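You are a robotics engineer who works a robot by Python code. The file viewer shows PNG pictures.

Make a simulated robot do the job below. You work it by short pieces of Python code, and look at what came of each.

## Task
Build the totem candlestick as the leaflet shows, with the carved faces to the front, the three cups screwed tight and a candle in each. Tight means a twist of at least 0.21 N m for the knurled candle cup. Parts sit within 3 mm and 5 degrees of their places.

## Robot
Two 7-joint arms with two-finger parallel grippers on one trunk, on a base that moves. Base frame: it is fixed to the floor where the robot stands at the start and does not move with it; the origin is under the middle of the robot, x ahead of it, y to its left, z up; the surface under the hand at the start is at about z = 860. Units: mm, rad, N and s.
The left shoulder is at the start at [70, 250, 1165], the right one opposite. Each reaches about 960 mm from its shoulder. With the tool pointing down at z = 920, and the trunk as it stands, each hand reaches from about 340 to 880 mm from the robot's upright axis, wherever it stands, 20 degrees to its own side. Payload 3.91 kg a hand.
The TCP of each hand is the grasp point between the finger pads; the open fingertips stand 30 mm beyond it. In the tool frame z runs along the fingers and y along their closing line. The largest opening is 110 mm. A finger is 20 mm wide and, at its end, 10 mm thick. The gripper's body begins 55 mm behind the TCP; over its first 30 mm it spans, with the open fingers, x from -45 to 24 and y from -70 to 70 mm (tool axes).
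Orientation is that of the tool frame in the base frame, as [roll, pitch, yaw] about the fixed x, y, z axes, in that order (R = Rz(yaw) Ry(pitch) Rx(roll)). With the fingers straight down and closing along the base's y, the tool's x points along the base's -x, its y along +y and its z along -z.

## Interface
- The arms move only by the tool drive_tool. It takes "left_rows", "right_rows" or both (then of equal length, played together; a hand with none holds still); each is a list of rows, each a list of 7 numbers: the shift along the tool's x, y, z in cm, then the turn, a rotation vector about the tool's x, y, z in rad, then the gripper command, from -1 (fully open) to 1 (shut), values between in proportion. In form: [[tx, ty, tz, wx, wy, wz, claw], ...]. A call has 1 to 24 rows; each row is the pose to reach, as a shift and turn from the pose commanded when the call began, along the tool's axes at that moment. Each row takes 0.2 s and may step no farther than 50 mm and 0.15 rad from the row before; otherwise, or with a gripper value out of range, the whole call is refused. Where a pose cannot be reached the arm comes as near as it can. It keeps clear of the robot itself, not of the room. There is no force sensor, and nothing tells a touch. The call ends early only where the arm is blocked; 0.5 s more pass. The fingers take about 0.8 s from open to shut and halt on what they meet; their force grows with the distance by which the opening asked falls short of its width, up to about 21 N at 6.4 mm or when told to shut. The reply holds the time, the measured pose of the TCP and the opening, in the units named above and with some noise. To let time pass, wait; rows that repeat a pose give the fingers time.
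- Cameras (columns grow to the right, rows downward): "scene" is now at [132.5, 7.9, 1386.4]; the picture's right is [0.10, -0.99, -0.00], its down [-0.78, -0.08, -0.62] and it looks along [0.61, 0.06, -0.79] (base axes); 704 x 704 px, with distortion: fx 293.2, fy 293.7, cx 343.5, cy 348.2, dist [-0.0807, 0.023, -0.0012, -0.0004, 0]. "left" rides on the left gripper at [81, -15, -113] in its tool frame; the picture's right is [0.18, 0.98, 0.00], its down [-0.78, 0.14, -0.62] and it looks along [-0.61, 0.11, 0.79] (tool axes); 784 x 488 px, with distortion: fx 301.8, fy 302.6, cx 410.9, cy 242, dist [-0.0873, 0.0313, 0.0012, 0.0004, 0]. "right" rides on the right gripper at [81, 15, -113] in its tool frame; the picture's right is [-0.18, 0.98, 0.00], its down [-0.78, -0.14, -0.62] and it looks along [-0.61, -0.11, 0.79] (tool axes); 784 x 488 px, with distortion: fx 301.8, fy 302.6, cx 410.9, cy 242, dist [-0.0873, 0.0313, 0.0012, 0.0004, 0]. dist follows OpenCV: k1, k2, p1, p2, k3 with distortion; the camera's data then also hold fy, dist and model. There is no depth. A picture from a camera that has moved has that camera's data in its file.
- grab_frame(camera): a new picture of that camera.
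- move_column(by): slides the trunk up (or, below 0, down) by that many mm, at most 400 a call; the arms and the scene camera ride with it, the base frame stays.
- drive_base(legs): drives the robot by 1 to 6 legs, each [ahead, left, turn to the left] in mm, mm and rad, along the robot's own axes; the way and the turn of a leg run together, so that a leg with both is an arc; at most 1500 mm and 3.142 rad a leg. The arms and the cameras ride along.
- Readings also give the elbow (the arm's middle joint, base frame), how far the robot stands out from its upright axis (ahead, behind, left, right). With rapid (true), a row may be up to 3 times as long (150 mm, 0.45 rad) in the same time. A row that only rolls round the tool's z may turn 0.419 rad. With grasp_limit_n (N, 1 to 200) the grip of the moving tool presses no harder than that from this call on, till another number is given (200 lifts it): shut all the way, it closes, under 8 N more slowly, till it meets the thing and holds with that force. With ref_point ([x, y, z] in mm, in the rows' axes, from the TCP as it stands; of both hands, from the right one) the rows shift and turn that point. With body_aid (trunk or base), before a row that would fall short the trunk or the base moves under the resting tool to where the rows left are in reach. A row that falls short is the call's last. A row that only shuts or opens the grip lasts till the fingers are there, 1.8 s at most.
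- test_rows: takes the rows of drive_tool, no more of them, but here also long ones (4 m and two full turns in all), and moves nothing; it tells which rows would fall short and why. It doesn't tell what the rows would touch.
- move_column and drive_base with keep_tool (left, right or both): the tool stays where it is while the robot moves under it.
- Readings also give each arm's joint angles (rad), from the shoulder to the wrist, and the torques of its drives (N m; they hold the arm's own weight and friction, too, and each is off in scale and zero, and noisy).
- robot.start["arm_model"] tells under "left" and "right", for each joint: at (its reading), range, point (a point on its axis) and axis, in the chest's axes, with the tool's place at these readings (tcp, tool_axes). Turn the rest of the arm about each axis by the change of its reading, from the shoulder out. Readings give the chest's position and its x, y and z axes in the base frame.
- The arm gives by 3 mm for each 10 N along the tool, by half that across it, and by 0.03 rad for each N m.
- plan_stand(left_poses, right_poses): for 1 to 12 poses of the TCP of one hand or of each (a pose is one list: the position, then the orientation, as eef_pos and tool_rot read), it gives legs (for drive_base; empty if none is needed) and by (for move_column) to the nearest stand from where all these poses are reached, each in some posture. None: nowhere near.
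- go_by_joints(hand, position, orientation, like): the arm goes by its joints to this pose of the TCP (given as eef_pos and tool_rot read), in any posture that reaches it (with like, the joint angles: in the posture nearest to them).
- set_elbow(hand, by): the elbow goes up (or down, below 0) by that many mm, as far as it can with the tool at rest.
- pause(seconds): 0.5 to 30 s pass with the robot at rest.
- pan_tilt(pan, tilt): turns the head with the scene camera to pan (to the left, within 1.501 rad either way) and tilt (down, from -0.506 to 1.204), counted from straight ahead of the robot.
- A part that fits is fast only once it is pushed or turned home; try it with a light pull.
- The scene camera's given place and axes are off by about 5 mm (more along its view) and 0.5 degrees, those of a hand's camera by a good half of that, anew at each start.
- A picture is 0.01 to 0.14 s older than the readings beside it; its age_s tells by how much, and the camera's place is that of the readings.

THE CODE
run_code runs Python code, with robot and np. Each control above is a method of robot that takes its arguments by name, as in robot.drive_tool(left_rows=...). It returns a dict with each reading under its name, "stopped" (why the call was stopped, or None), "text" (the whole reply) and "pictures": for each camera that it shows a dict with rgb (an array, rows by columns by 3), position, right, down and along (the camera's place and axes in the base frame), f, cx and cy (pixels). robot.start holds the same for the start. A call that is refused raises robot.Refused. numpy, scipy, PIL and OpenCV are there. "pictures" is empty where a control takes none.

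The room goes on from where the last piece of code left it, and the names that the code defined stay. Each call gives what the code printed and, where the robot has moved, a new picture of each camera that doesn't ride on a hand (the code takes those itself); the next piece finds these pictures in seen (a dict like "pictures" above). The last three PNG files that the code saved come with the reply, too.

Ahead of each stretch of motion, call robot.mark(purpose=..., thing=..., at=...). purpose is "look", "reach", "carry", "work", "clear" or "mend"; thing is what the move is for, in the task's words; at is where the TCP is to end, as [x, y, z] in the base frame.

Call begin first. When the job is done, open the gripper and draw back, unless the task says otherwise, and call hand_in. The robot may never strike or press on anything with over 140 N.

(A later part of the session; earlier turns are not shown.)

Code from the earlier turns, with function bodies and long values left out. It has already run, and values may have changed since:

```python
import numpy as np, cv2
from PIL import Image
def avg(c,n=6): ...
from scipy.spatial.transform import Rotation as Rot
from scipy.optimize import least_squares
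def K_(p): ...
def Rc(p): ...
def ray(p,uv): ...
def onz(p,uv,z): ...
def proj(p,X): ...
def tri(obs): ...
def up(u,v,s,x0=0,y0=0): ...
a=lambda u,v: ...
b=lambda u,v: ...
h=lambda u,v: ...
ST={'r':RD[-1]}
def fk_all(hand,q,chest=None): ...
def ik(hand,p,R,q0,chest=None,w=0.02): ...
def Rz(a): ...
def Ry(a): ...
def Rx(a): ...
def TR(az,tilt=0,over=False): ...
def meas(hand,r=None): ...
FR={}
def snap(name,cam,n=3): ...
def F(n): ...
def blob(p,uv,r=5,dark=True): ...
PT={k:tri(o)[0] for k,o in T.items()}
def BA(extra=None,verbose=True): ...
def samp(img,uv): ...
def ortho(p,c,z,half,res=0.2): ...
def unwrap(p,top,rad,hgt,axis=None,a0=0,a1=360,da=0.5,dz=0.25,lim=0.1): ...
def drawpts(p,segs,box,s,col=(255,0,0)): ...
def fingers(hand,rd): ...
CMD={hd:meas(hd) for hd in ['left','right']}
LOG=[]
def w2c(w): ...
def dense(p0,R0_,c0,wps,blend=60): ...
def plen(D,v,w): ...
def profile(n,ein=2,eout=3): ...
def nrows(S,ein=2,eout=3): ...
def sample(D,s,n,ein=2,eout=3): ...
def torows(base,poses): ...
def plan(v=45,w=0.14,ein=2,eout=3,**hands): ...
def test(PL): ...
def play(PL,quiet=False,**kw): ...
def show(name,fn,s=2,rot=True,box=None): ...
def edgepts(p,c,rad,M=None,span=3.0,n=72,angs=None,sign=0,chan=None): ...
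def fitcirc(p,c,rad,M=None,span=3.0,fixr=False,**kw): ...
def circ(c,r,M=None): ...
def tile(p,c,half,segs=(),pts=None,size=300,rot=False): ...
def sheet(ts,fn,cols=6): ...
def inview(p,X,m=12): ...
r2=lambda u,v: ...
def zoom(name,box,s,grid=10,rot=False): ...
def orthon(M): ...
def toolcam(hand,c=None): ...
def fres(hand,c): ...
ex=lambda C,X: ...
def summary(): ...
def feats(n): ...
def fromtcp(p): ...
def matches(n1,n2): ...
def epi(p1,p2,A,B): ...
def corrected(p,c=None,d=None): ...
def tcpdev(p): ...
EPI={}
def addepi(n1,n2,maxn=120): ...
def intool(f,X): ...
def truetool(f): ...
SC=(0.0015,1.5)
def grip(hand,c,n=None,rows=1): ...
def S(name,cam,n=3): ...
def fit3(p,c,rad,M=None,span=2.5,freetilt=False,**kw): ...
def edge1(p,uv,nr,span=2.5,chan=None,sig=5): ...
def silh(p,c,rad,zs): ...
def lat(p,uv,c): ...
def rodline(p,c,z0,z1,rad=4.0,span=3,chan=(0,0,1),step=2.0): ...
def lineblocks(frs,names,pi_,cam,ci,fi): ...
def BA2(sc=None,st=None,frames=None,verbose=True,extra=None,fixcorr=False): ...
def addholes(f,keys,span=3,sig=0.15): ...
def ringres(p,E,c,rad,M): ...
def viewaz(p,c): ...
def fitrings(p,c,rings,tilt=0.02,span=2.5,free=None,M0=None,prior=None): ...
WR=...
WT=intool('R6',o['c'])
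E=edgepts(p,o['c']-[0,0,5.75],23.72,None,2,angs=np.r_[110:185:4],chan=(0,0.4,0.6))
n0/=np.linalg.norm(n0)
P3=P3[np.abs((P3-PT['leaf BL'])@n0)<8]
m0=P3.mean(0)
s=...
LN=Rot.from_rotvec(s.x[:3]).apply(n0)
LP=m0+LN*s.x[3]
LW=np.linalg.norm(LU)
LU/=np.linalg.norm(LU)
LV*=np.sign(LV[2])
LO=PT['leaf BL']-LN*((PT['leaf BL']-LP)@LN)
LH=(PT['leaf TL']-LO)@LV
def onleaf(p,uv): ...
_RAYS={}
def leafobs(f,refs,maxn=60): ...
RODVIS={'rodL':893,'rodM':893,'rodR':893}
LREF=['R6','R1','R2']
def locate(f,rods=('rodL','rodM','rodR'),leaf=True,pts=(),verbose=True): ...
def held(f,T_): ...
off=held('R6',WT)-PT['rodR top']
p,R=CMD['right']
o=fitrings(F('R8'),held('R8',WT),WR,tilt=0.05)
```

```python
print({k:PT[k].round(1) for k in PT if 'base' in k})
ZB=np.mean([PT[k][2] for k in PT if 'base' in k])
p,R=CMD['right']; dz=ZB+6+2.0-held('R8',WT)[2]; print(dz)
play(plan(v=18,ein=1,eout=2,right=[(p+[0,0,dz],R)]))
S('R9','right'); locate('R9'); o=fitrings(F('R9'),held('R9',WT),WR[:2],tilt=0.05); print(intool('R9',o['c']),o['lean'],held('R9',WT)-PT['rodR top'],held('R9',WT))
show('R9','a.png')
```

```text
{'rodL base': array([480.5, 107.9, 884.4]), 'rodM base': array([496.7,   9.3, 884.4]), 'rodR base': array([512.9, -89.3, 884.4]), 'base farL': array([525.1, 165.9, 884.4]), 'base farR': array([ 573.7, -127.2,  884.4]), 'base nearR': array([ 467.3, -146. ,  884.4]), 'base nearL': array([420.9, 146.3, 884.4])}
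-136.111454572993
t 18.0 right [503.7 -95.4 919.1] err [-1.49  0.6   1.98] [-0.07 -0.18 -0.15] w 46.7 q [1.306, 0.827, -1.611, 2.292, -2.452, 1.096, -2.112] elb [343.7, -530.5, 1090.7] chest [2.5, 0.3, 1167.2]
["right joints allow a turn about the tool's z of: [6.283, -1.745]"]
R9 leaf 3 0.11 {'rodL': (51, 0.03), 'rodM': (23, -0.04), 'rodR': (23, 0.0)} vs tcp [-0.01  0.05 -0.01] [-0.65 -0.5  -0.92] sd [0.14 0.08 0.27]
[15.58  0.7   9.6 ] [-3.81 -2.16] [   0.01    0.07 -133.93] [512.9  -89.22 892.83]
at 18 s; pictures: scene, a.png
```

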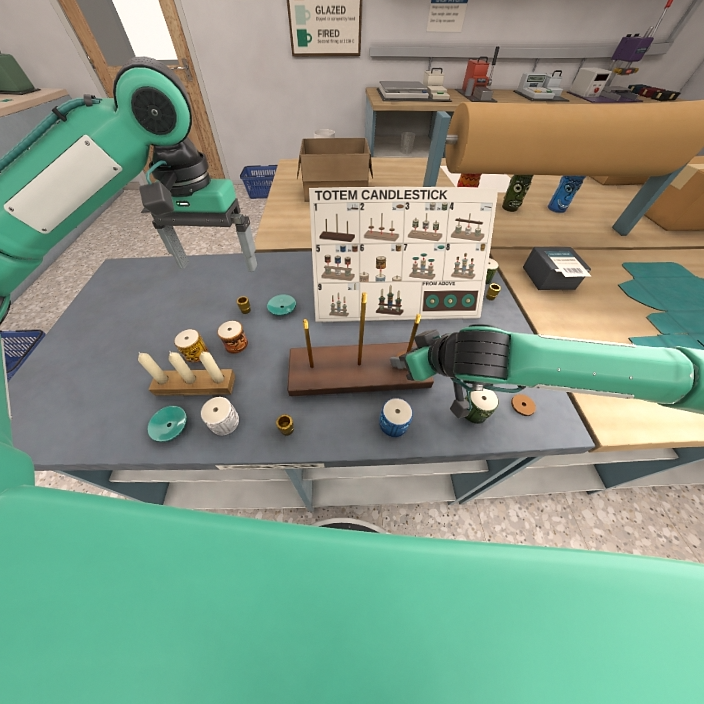

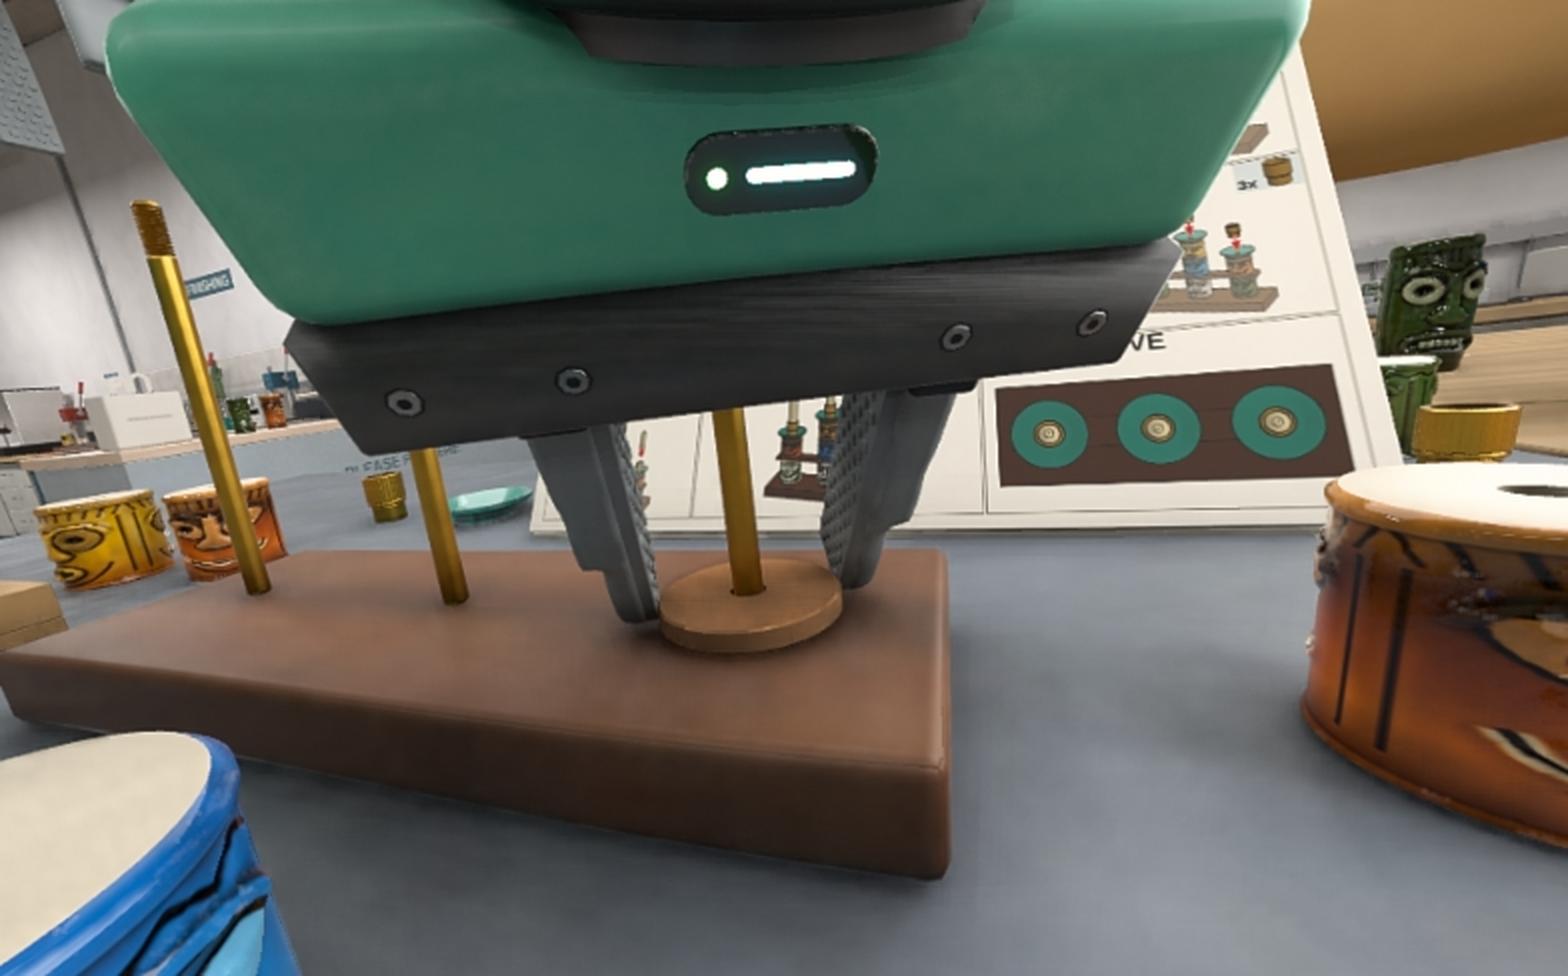

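```python
def AZ(a): return np.array([np.cos(np.radians(a)),np.sin(np.radians(a)),0])
def zat(p,uv,c,rad=0):
    "height at which the ray meets the near side of an upright cylinder"
    d=ray(p,uv)[0]; o=np.array(p['position']); t=((np.array(c[:2])-o[:2])@d[:2]/np.linalg.norm(d[:2])-rad)/np.linalg.norm(d[:2]); return (o+d*t)[2]
print('base z',zat(F('R9'),r2(456,604),PT['rodM top'],3.8),zat(F('R9'),r2(259,594),PT['rodL top'],3.8),'rodL tip',zat(F('R9'),r2(146,200),PT['rodL top']))
p,R=CMD['right']
play({'right':[(p+[0,0,-1.5],R,1.0)]},quiet=True)
p,R=CMD['right']
robot.mark(purpose='clear',thing='washer on the right rod',at=(p-AZ(35)*50+[0,0,45]).round().tolist())
grip('right',w2c(64))
S('R10','right')
Rw=TR(35,40); GWt=np.array([7.1,0,26.8]); pw=PT['washer1']-Rw@GWt
robot.mark(purpose='reach',thing='washer (near right)',at=pw.round().tolist())
PL=plan(right=[(p-AZ(35)*55+[0,0,55],R,None,35),(pw+[0,35,85],Rw,None,45),(pw+[0,0,22],Rw)])
print(test(PL)); play(PL)
S('R11','right')
show('R11','a.png'); Image.fromarray(zoom('R10',(330,130,490,230),8,10,True)).save('b.png')
```

```text
base z 886.7793701307262 886.6458359234273 rodL tip 1027.70019856338
t 19.0 right [502.9 -95.5 917.2] err [-2.29  0.5   1.58] [ 0.11 -0.2  -0.09] w 64.0 q [1.302, 0.829, -1.611, 2.292, -2.457, 1.091, -2.112] elb [344.4, -528.8, 1091.3] chest [2.4, 0.2, 1167.2]
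["right joints allow a turn about the tool's z of: [6.283, -1.745]"]
(10, 'every row is in reach')
t 22.2 right [ 432.8 -343.   913.9] err [-1.22 -0.4   2.68] [ 0.04 -0.17 -0.19] w 64.2 q [1.255, 1.627, -1.651, 2.381, -2.07, 0.606, -2.822] elb [67.9, -649.4, 1169.4] chest [2.7, -0.4, 1169.1]
["right joints allow a turn about the tool's z of: [5.76, -0.175]"]
at 22 s; pictures: scene, a.png, b.png
```

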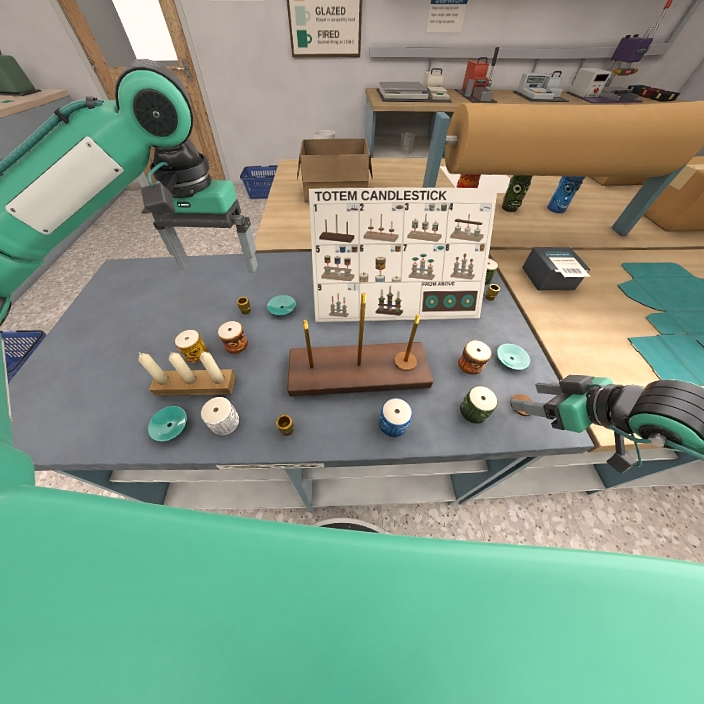

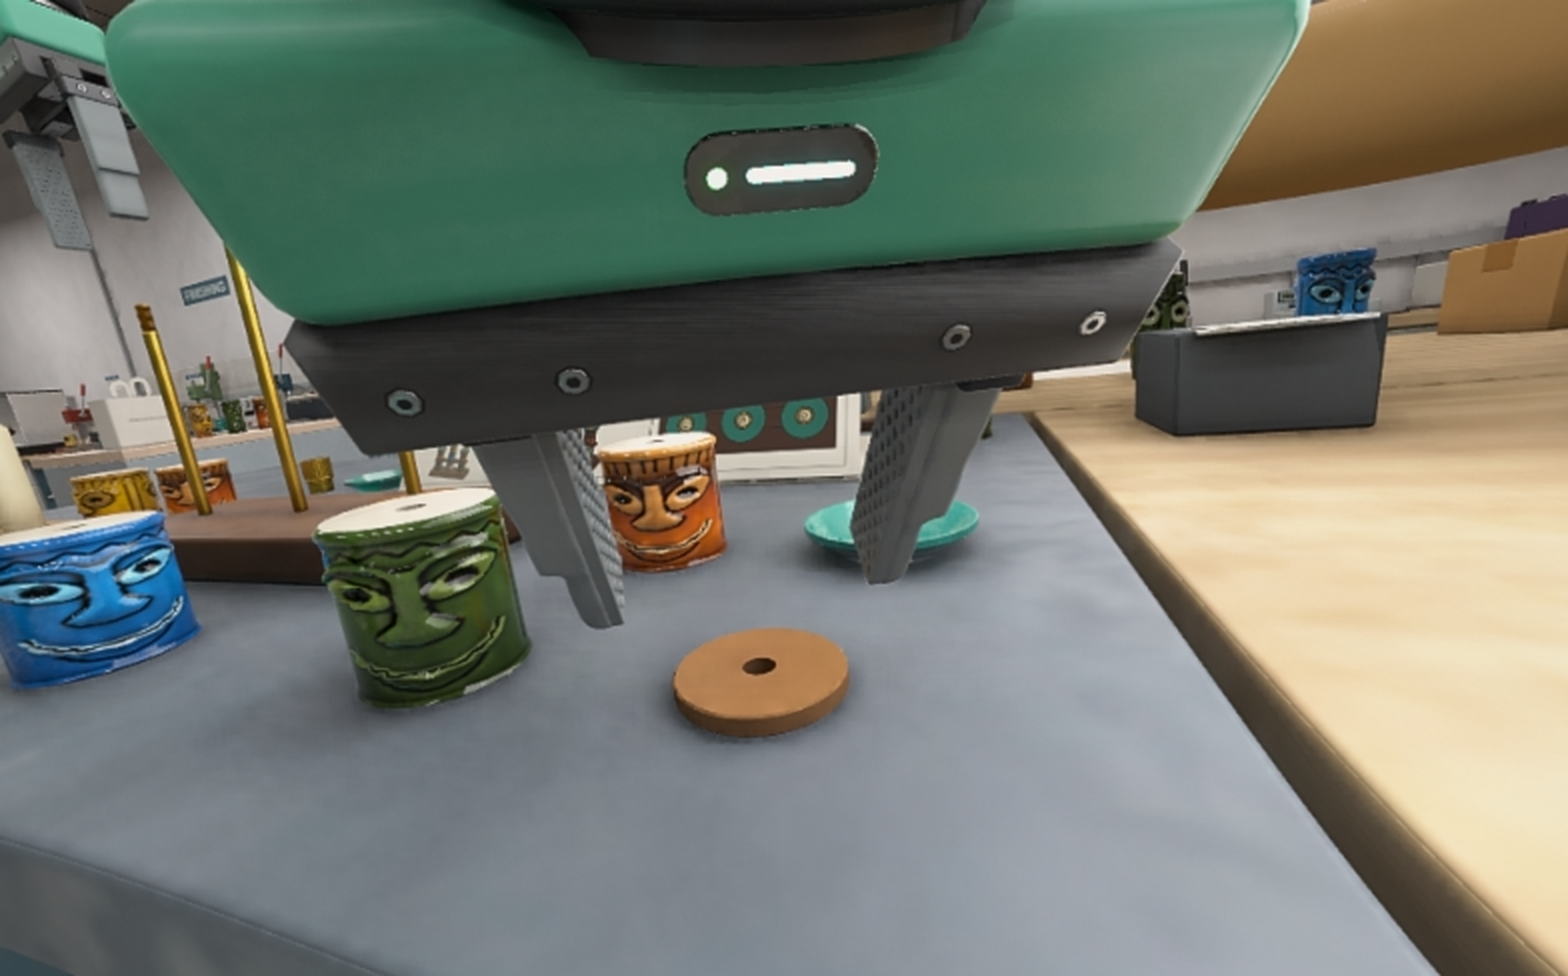

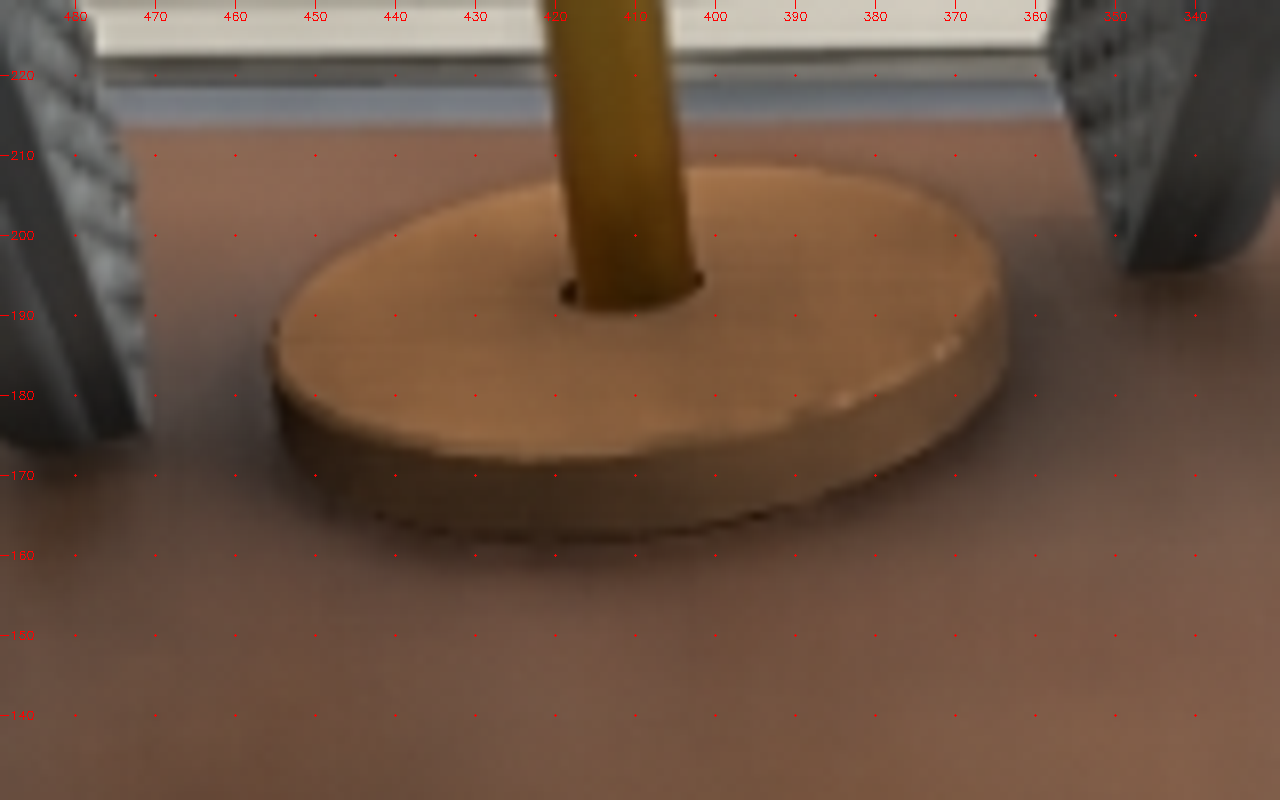

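```python
ZB=886.7
locate('R11'); o=fitrings(F('R11'),PT['washer1'],WR,tilt=0.002); print(o['c'],o['c']-PT['washer1'],o['res']); wt=intool('R11',o['c']); print(wt)
assert np.linalg.norm(o['c']-PT['washer1'])<3
p,R=CMD['right']
PL=plan(v=12,ein=1,eout=1,right=[(p+R@(wt-np.array([7.0,0,26.5])),R)]); print(test(PL)); play(PL)
r=grip('right',1,10)
assert 45<r['right_gripper_width']<49
Rp=TR(18,40); hov=PT['rodM top']+[0,0,6+14]-Rp@WT
robot.mark(purpose='carry',thing='washer onto the middle rod',at=np.r_[hov[:2],ZB+30].round().tolist())
p0=CMD['right'][0]
PL=plan(right=[(p0+[5,15,110],R),(hov+[-25,-140,25],TR(22,40),None,80),(hov,Rp)])
print(hov,test(PL)); play(PL)
S('R12','right'); locate('R12'); o=fitrings(F('R12'),held('R12',WT),WR,tilt=0.05); print(intool('R12',o['c']),o['lean'],o['res'],o['c']-PT['rodM top'])
show('R12','a.png'); sheet([tile(F('R12'),o['c'],35,o['segs']+[PT['rodM top']],o['E'],700,True)],'b.png')
```

```text
R11 leaf 0  {'rodL': (51, 0.06), 'rodM': (62, -0.01), 'rodR': (12, -0.04)} vs tcp [-0.    0.    0.02] [-0.81  0.87  0.08] sd [0.46 0.51 0.77]
[ 443.41 -335.03  865.72] [-0.27  0.81  1.6 ] [(47, -0.02, 0.09), (54, 0.04, 0.28), (30, 0.04, 0.09)]
[20.85 -0.69 45.54]
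(3, 'every row is in reach')
t 23.1 right [ 433.1 -341.4  890.1] err [-2.65  0.84  2.37] [ 0.07 -0.22 -0.13] w 64.2 q [1.213, 1.597, -1.684, 2.354, -2.164, 0.559, -2.77] elb [79.1, -649.0, 1164.4] chest [2.8, -0.5, 1169.1]
["right joints allow a turn about the tool's z of: [5.76, -0.175]"]
t 25.0 right [ 433.4 -341.3  890.2] err [-2.35  0.94  2.47] [-0.3   0.15 -0.09] w 47.1 q [1.213, 1.593, -1.679, 2.354, -2.159, 0.571, -2.772] elb [76.2, -651.5, 1164.3] chest [2.6, -0.4, 1169.1]
["right joints allow a turn about the tool's z of: [5.76, -0.175]"]
[ 485.33    5.67 1126.55] (14, 'every row is in reach')
t 28.9 right [ 483.2    4.8 1127.6] err [-2.13 -0.87  1.05] [0.05 0.08 0.14] w 47.1 q [1.794, 0.422, -1.443, 2.218, -1.977, 1.564, -1.656] elb [433.9, -395.3, 1252.7] chest [5.4, 1.3, 1166.2]
["right joints allow a turn about the tool's z of: [4.887, -1.396]"]
R12 leaf 147 0.05 {'rodL': (16, 0.06), 'rodM': (47, -0.08), 'rodR': (25, 0.08)} vs tcp [-0.07 -0.03 -0.05] [-0.91  0.6  -0.16] sd [0.14 0.09 0.28]
[ 6.36  0.03 27.13] [0.03 0.14] [(40, -0.03, 0.16), (44, 0.05, 0.25), (30, 0.07, 0.14)] [-2.42 -0.14 21.3 ]
at 29 s; pictures: scene, a.png, b.png
```

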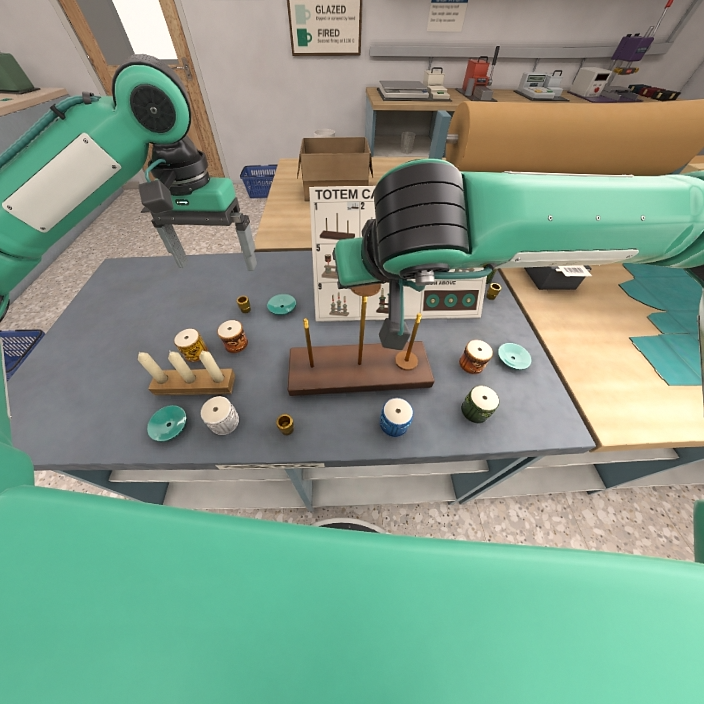

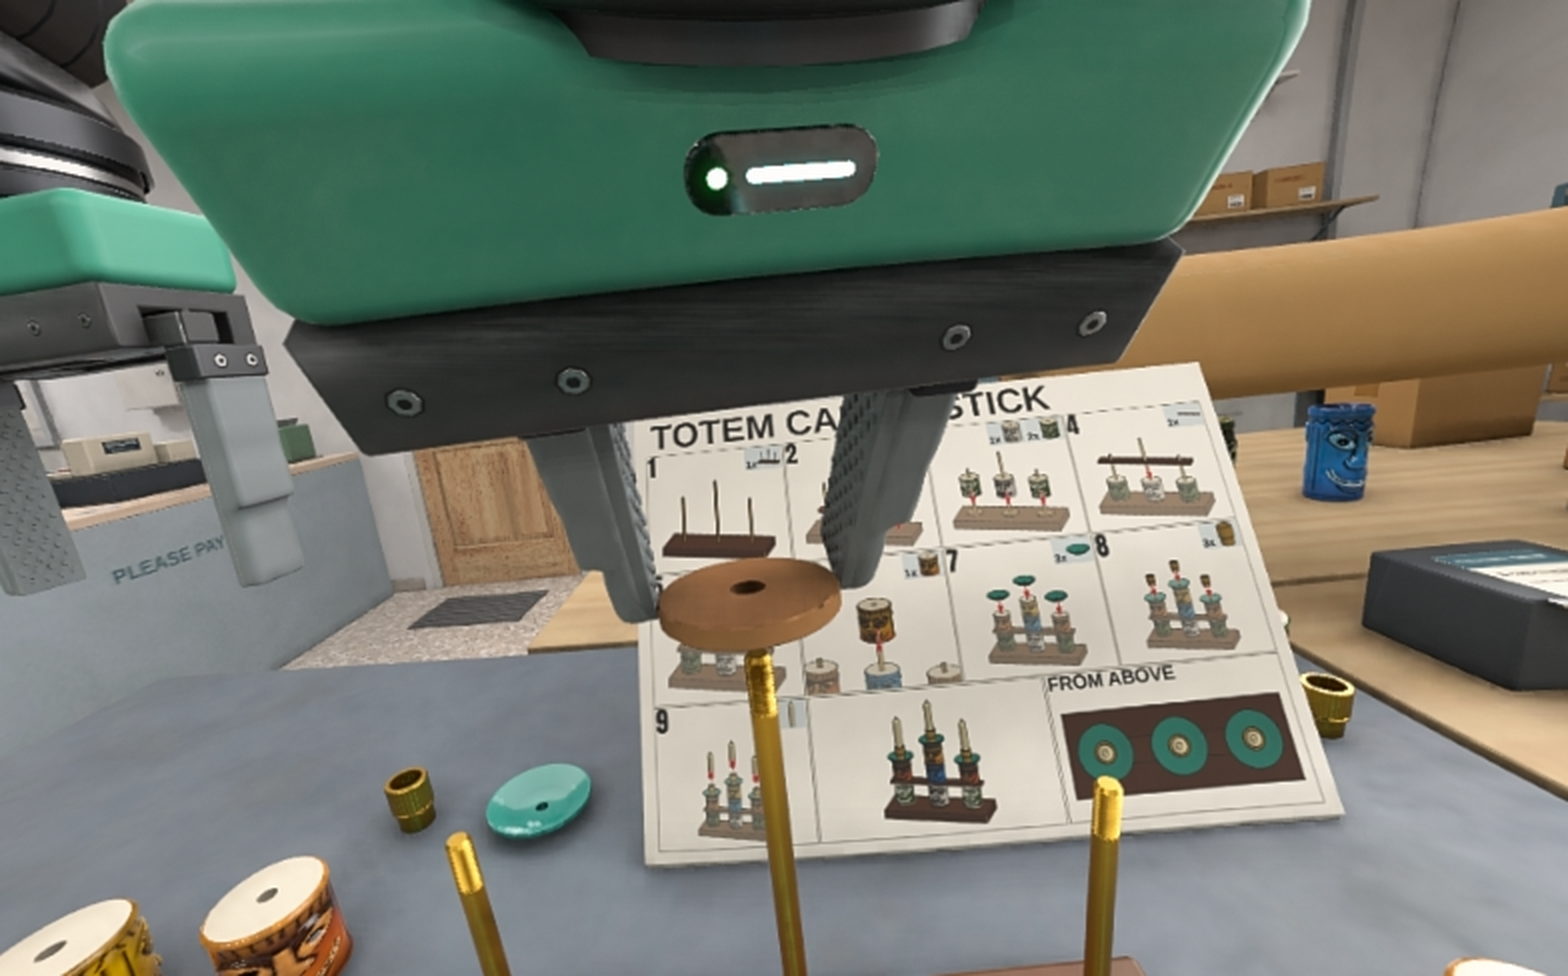

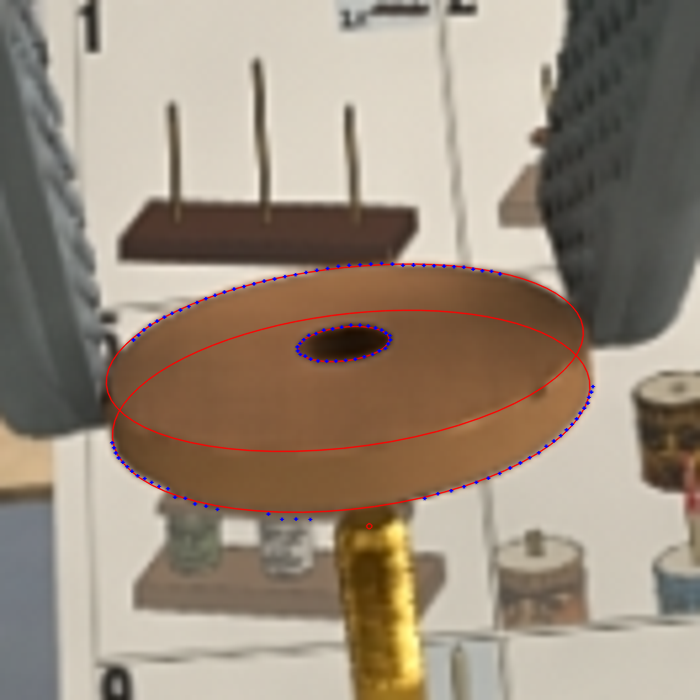

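```python
WT=intool('R12',o['c']); PT['rodM top'][2]=1082.0
p,R=CMD['right']; off=held('R12',WT)-PT['rodM top']
play(plan(v=10,ein=1,eout=1,right=[(p-off+[0,0,6+3],R)]))
S('R13','right'); locate('R13'); o=fitrings(F('R13'),held('R13',WT),WR,tilt=0.05); WT=(WT+intool('R13',o['c']))/2; off=held('R13',WT)-PT['rodM top']; print(intool('R13',o['c']),o['lean'],off)
if np.hypot(*off[:2])<0.9:
    p,R=CMD['right']; play(plan(v=4,ein=1,eout=1,right=[(p-off+[0,0,1.0],R)]))
    S('R14','right'); locate('R14'); o=fitrings(F('R14'),held('R14',WT),WR,tilt=0.05); print(intool('R14',o['c']),o['lean'],held('R14',WT)-PT['rodM top'])
    Image.fromarray(zoom('R14',(350,110,470,215),8,10,True)).save('a.png')
```

```text
t 29.9 right [ 485.2    6.1 1116.1] err [-2.55  0.3   1.15] [-0.04  0.05  0.06] w 47.1 q [1.775, 0.422, -1.463, 2.22, -2.005, 1.553, -1.653] elb [432.7, -398.1, 1243.0] chest [5.4, 1.4, 1166.2]
["right joints allow a turn about the tool's z of: [4.887, -1.396]"]
R13 leaf 153 0.05 {'rodL': (20, 0.06), 'rodM': (48, -0.06), 'rodR': (30, 0.09)} vs tcp [-0.03 -0.02 -0.01] [ 0.25 -0.55 -0.39] sd [0.12 0.08 0.24]
[ 6.47  0.04 26.94] [-0.34 -0.07] [0.63 0.08 8.89]
t 31.0 right [ 485.5    6.8 1108.1] err [-1.62  1.08  1.04] [-0.04  0.05  0.06] w 47.1 q [1.765, 0.422, -1.475, 2.229, -2.025, 1.552, -1.642] elb [435.9, -393.8, 1240.3] chest [5.4, 1.4, 1166.2]
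["right joints allow a turn about the tool's z of: [4.887, -1.571]"]
R14 leaf 146 0.05 {'rodL': (25, 0.05), 'rodM': (53, -0.06), 'rodR': (35, 0.09)} vs tcp [-0.01 -0.02 -0.01] [-1.21 -1.21 -0.44] sd [0.12 0.08 0.25]
[ 6.38  0.02 27.16] [-0.28 -0.21] [-0.54  0.15  0.85]
at 31 s; pictures: scene, a.png
```

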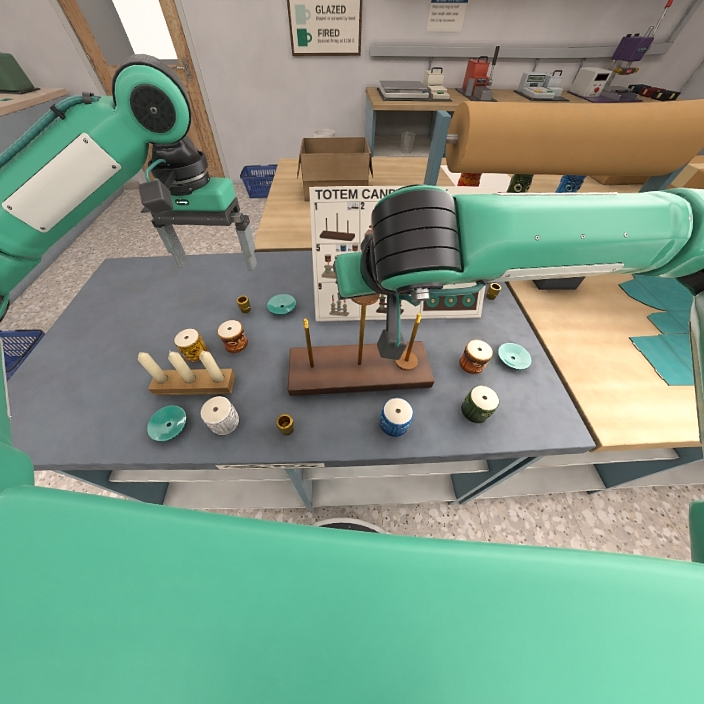

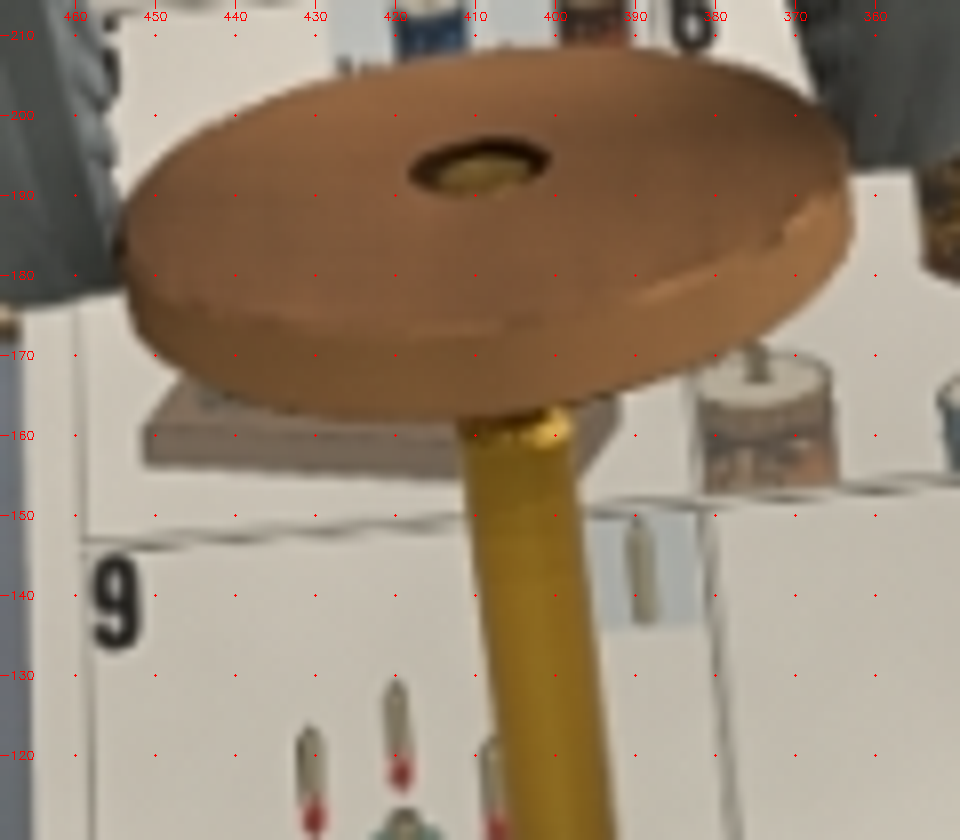

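```python
p,R=CMD['right']; hp=held('R14',WT); dz=ZB+6+0.3-hp[2]; print(dz)
play(plan(v=20,ein=1,eout=3,right=[(p+[0.35,-0.1,dz],R)]))
S('R15','right'); locate('R15'); print(held('R15',WT)-PT['rodM top'],held('R15',WT))
show('R15','a.png')
```

```text
-189.85446517679247
t 33.7 right [485.8   5.7 918.7] err [-1.67  0.08  1.49] [-0.04  0.05  0.06] w 47.1 q [1.466, 0.408, -1.784, 2.217, -2.512, 1.431, -1.517] elb [443.0, -390.3, 1121.3] chest [5.5, 1.4, 1166.2]
["right joints allow a turn about the tool's z of: [5.061, -2.443]"]
R15 leaf 8 0.15 {'rodL': (25, 0.03), 'rodM': (21, -0.04), 'rodR': (14, 0.04)} vs tcp [-0.01 -0.   -0.02] [-0.52 -0.65 -0.46] sd [0.07 0.09 0.22]
[   0.45   -0.42 -188.6 ] [497.11   8.87 893.4 ]
at 34 s; pictures: scene, a.png
```

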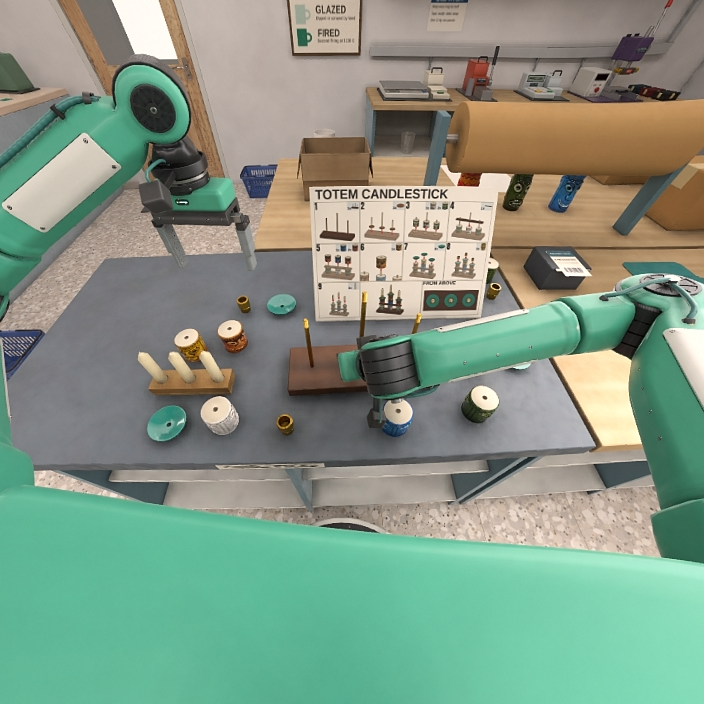

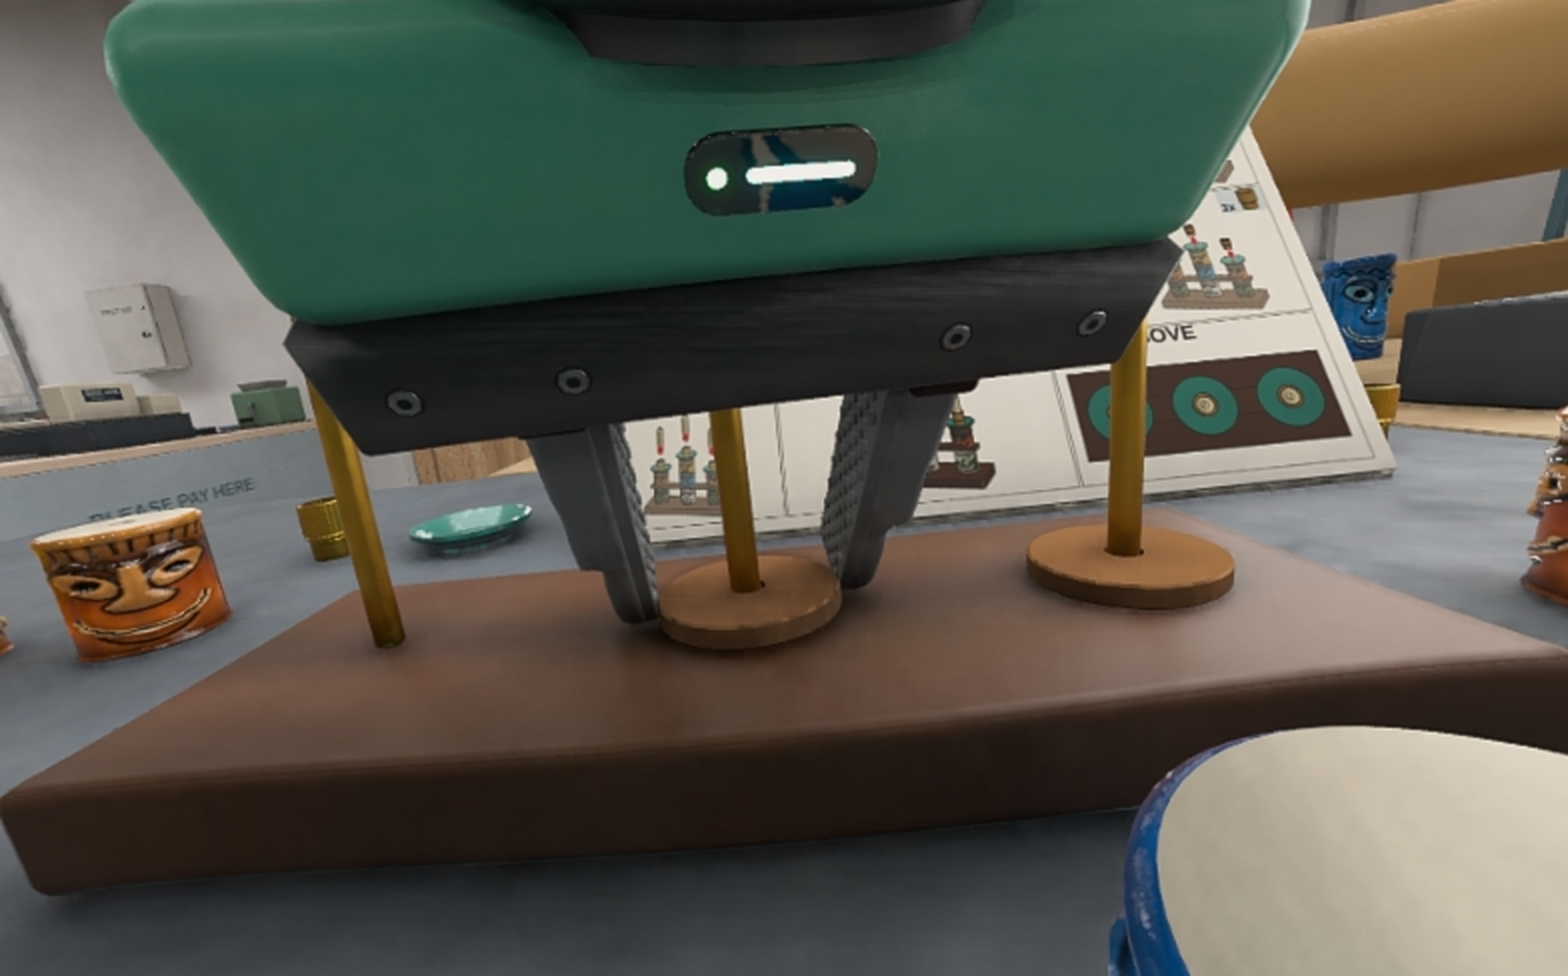

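```python
locate('R10')
def label(t,a0,a1,da,txt,step=10):
    t=np.ascontiguousarray(t)
    for d in range(int(np.ceil(a0/step))*step,int(a1),step):
        x=int((d-a0)/da); cv2.line(t,(x,0),(x,6),(255,255,0),1)
        if d%(2*step)==0: cv2.putText(t,str(d),(x-12,18),0,0.42,(255,255,0),1)
    cv2.putText(t,txt,(2,t.shape[0]-5),0,0.5,(255,255,255),1); return t
rows=[]
for k,f in [('green1 top','R11'),('redR top','R11'),('blue top','R11'),('redL top','R15'),('redL top','R12'),('yellow top','R9'),('green2 top','R2'),('redR top','R9'),('yellow top','R6'),('green2 top','R4')]:
    a0=round((viewaz(F(f),PT[k])+180)/10)*10-85
    rows.append(label(unwrap(F(f),PT[k],27,56,dz=0.25,da=0.25,a0=a0,a1=a0+170),a0,a0+170,0.25,k+' '+f))
sheet(rows,'a.png',2)
print({k:PT[k].round(1) for k in PT if 'top' in k})
for k,f in [('green1 top','R11'),('redR top','R11'),('blue top','R11'),('redL top','R15'),('yellow top','R9'),('green2 top','R3')]:
    p=F(f); zs=np.arange(862,913,5.0); (u1,n1),(u2,n2)=silh(p,PT[k],27.5,zs); t1,g1,k1=edge1(p,u1,n1,4); t2,g2,k2=edge1(p,u2,n2,4)
    print(k,lat(p,u1+n1*t1[:,None],PT[k]).round(1),lat(p,u2+n2*t2[:,None],PT[k]).round(1))
```

```text
R10 leaf 5 0.07 {'rodL': (51, 0.06), 'rodM': (23, -0.06), 'rodR': (24, 0.0)} vs tcp [-0.01  0.04 -0.06] [ 0.08 -0.75 -0.35] sd [0.18 0.08 0.27]
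{'redL top': array([544.4, 303.1, 913.3]), 'yellow top': array([510. , 390.8, 913.3]), 'cupL1 top': array([658.1, 315.1, 895.2]), 'rodL top': array([ 480.4,  107.9, 1026.7]), 'rodM top': array([ 496.7,    9.3, 1082. ]), 'rodR top': array([ 512.9,  -89.3, 1026.8]), 'redR top': array([ 539. , -242. ,  913.3]), 'green1 top': array([ 422.6, -230. ,  912.9]), 'blue top': array([381.9, -66.7, 911.6]), 'cupR top': array([ 775.6, -337.3,  895.1]), 'white top': array([348.2, 258.9, 916.8]), 'cupM top': array([345.4, 133.1, 903. ]), 'green2 top': array([ 856.7, -331.7,  913. ])}
green1 top [27.6 26.8 26.8 26.7 26.7 26.6 26.5 27.4 27.1 26.7 28.1] [-26.3 -25.5 -25.5 -25.5 -25.5 -25.4 -25.4 -26.1 -26.1 -25.8 -25.7]
redR top [24.4 25.7 25.9 25.9 26.7 26.8 27.1 27.8 26.5 26.3 30.9] [-26.  -25.6 -25.9 -25.7 -25.5 -25.8 -23.6 -25.4 -25.8 -25.7 -27.1]
blue top [26.8 27.1 27.  25.8 28.  27.1 25.8 28.2 28.7 28.5 27.5] [-25.6 -25.2 -25.3 -25.4 -25.3 -25.5 -25.5 -25.7 -25.4 -25.3 -26.3]
redL top [26.5 26.3 26.2 26.3 26.3 26.3 26.3 26.3 26.3 26.3 25.6] [-26.3 -26.1 -26.3 -26.1 -26.2 -26.2 -26.3 -26.2 -26.4 -26.1 -27.1]
yellow top [25.9 25.6 28.  25.9 27.8 24.5 24.4 26.8 24.1 26.  24.8] [-26.1 -31.1 -31.3 -31.3 -25.9 -27.6 -31.4 -31.5 -30.9 -26.5 -27.5]
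green2 top [26.3 25.  26.6 26.3 28.5 27.8 27.7 27.6 27.8 26.1 27.1] [-26.2 -25.7 -26.3 -25.5 -24.9 -25.7 -26.8 -26.3 -26.9 -26.7 -24.8]
at 34 s; pictures: a.png
```

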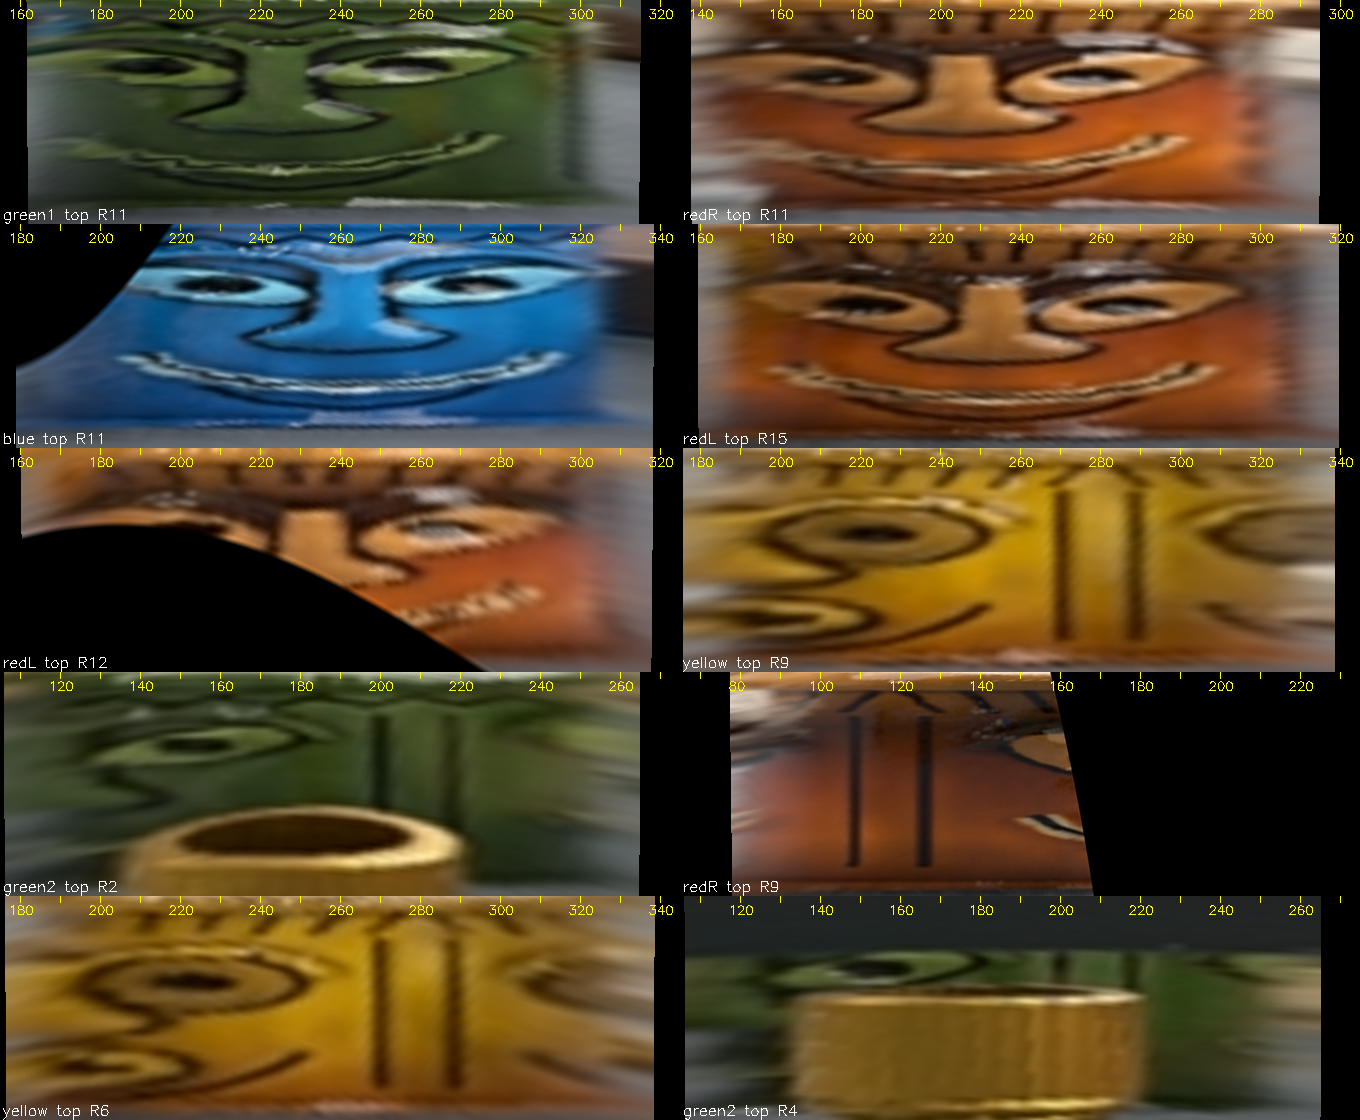

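```python
FACE={'green1':224,'redR':206.5,'blue':262,'redL':233.5,'yellow':189.5,'green2':119,'white':126}
d_=PT['rodR top']-PT['rodL top']; BAZ=np.degrees(np.arctan2(d_[0],-d_[1])); print(BAZ)
p,R=CMD['right']
robot.mark(purpose='clear',thing='washer on the middle rod',at=(p-AZ(18)*45+[0,0,135]).round().tolist())
grip('right',w2c(66))
play(plan(v=25,ein=1,eout=1,right=[(p-AZ(18)*45+[0,0,15],R,w2c(76))]))
def column(by,**kw):
    c0=np.array(ST['r']['chest position']); r=robot.move_column(by=by,**kw); ST['r']=r; LOG.append({k_:v for k_,v in r.items() if k_!='pictures'})
    d=np.array(r['chest position'])-c0; print(r['stopped'],d)
    for hd in CMD:
        if kw.get('keep_tool') not in(hd,'both'): CMD[hd]=(CMD[hd][0]+[0,0,d[2]],CMD[hd][1])
        print(hd,meas(hd)[0],meas(hd)[0]-CMD[hd][0])
column(120)
S('R16','right'); locate('R16'); S('S16','scene'); S('L16','left')
PL=plan(left=[([660,330,1130],TR(-40,18),-1),([812,295,1030],TR(-88,40),-1)]); print(test(PL))
show('R16','a.png'); show('L16','b.png')
```

```text
9.343794029518905
t 34.3 right [486.1   6.7 918.3] err [-1.37  1.08  1.09] [-0.04  0.05  0.06] w 65.6 q [1.468, 0.407, -1.782, 2.215, -2.51, 1.431, -1.518] elb [442.0, -389.6, 1120.3] chest [5.5, 1.5, 1166.2]
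["right joints allow a turn about the tool's z of: [5.061, -2.443]"]
t 35.7 right [441.9  -9.1 934.4] err [-2.78 -0.82  2.19] [-0.15  0.08  0.1 ] w 75.8 q [1.478, 0.421, -1.777, 2.349, -2.501, 1.527, -1.452] elb [441.5, -395.2, 1129.7] chest [5.4, 1.4, 1166.2]
["right joints allow a turn about the tool's z of: [5.061, -2.618]"]
None [  0.1  -1.  119. ]
left [ 517.5  254.6 1253.2] [ 0.8 -1.7 -0.7]
right [ 444.3   -7.8 1053.7] [-0.38  0.48  2.49]
R16 leaf 79 0.06 {'rodL': (59, 0.05), 'rodM': (75, -0.08), 'rodR': (57, 0.1)} vs tcp [ 0.03 -0.01 -0.01] [-0.94 -1.21 -1.1 ] sd [0.11 0.09 0.24]
(15, 'every row is in reach')
at 38 s; pictures: scene, a.png, b.png
```

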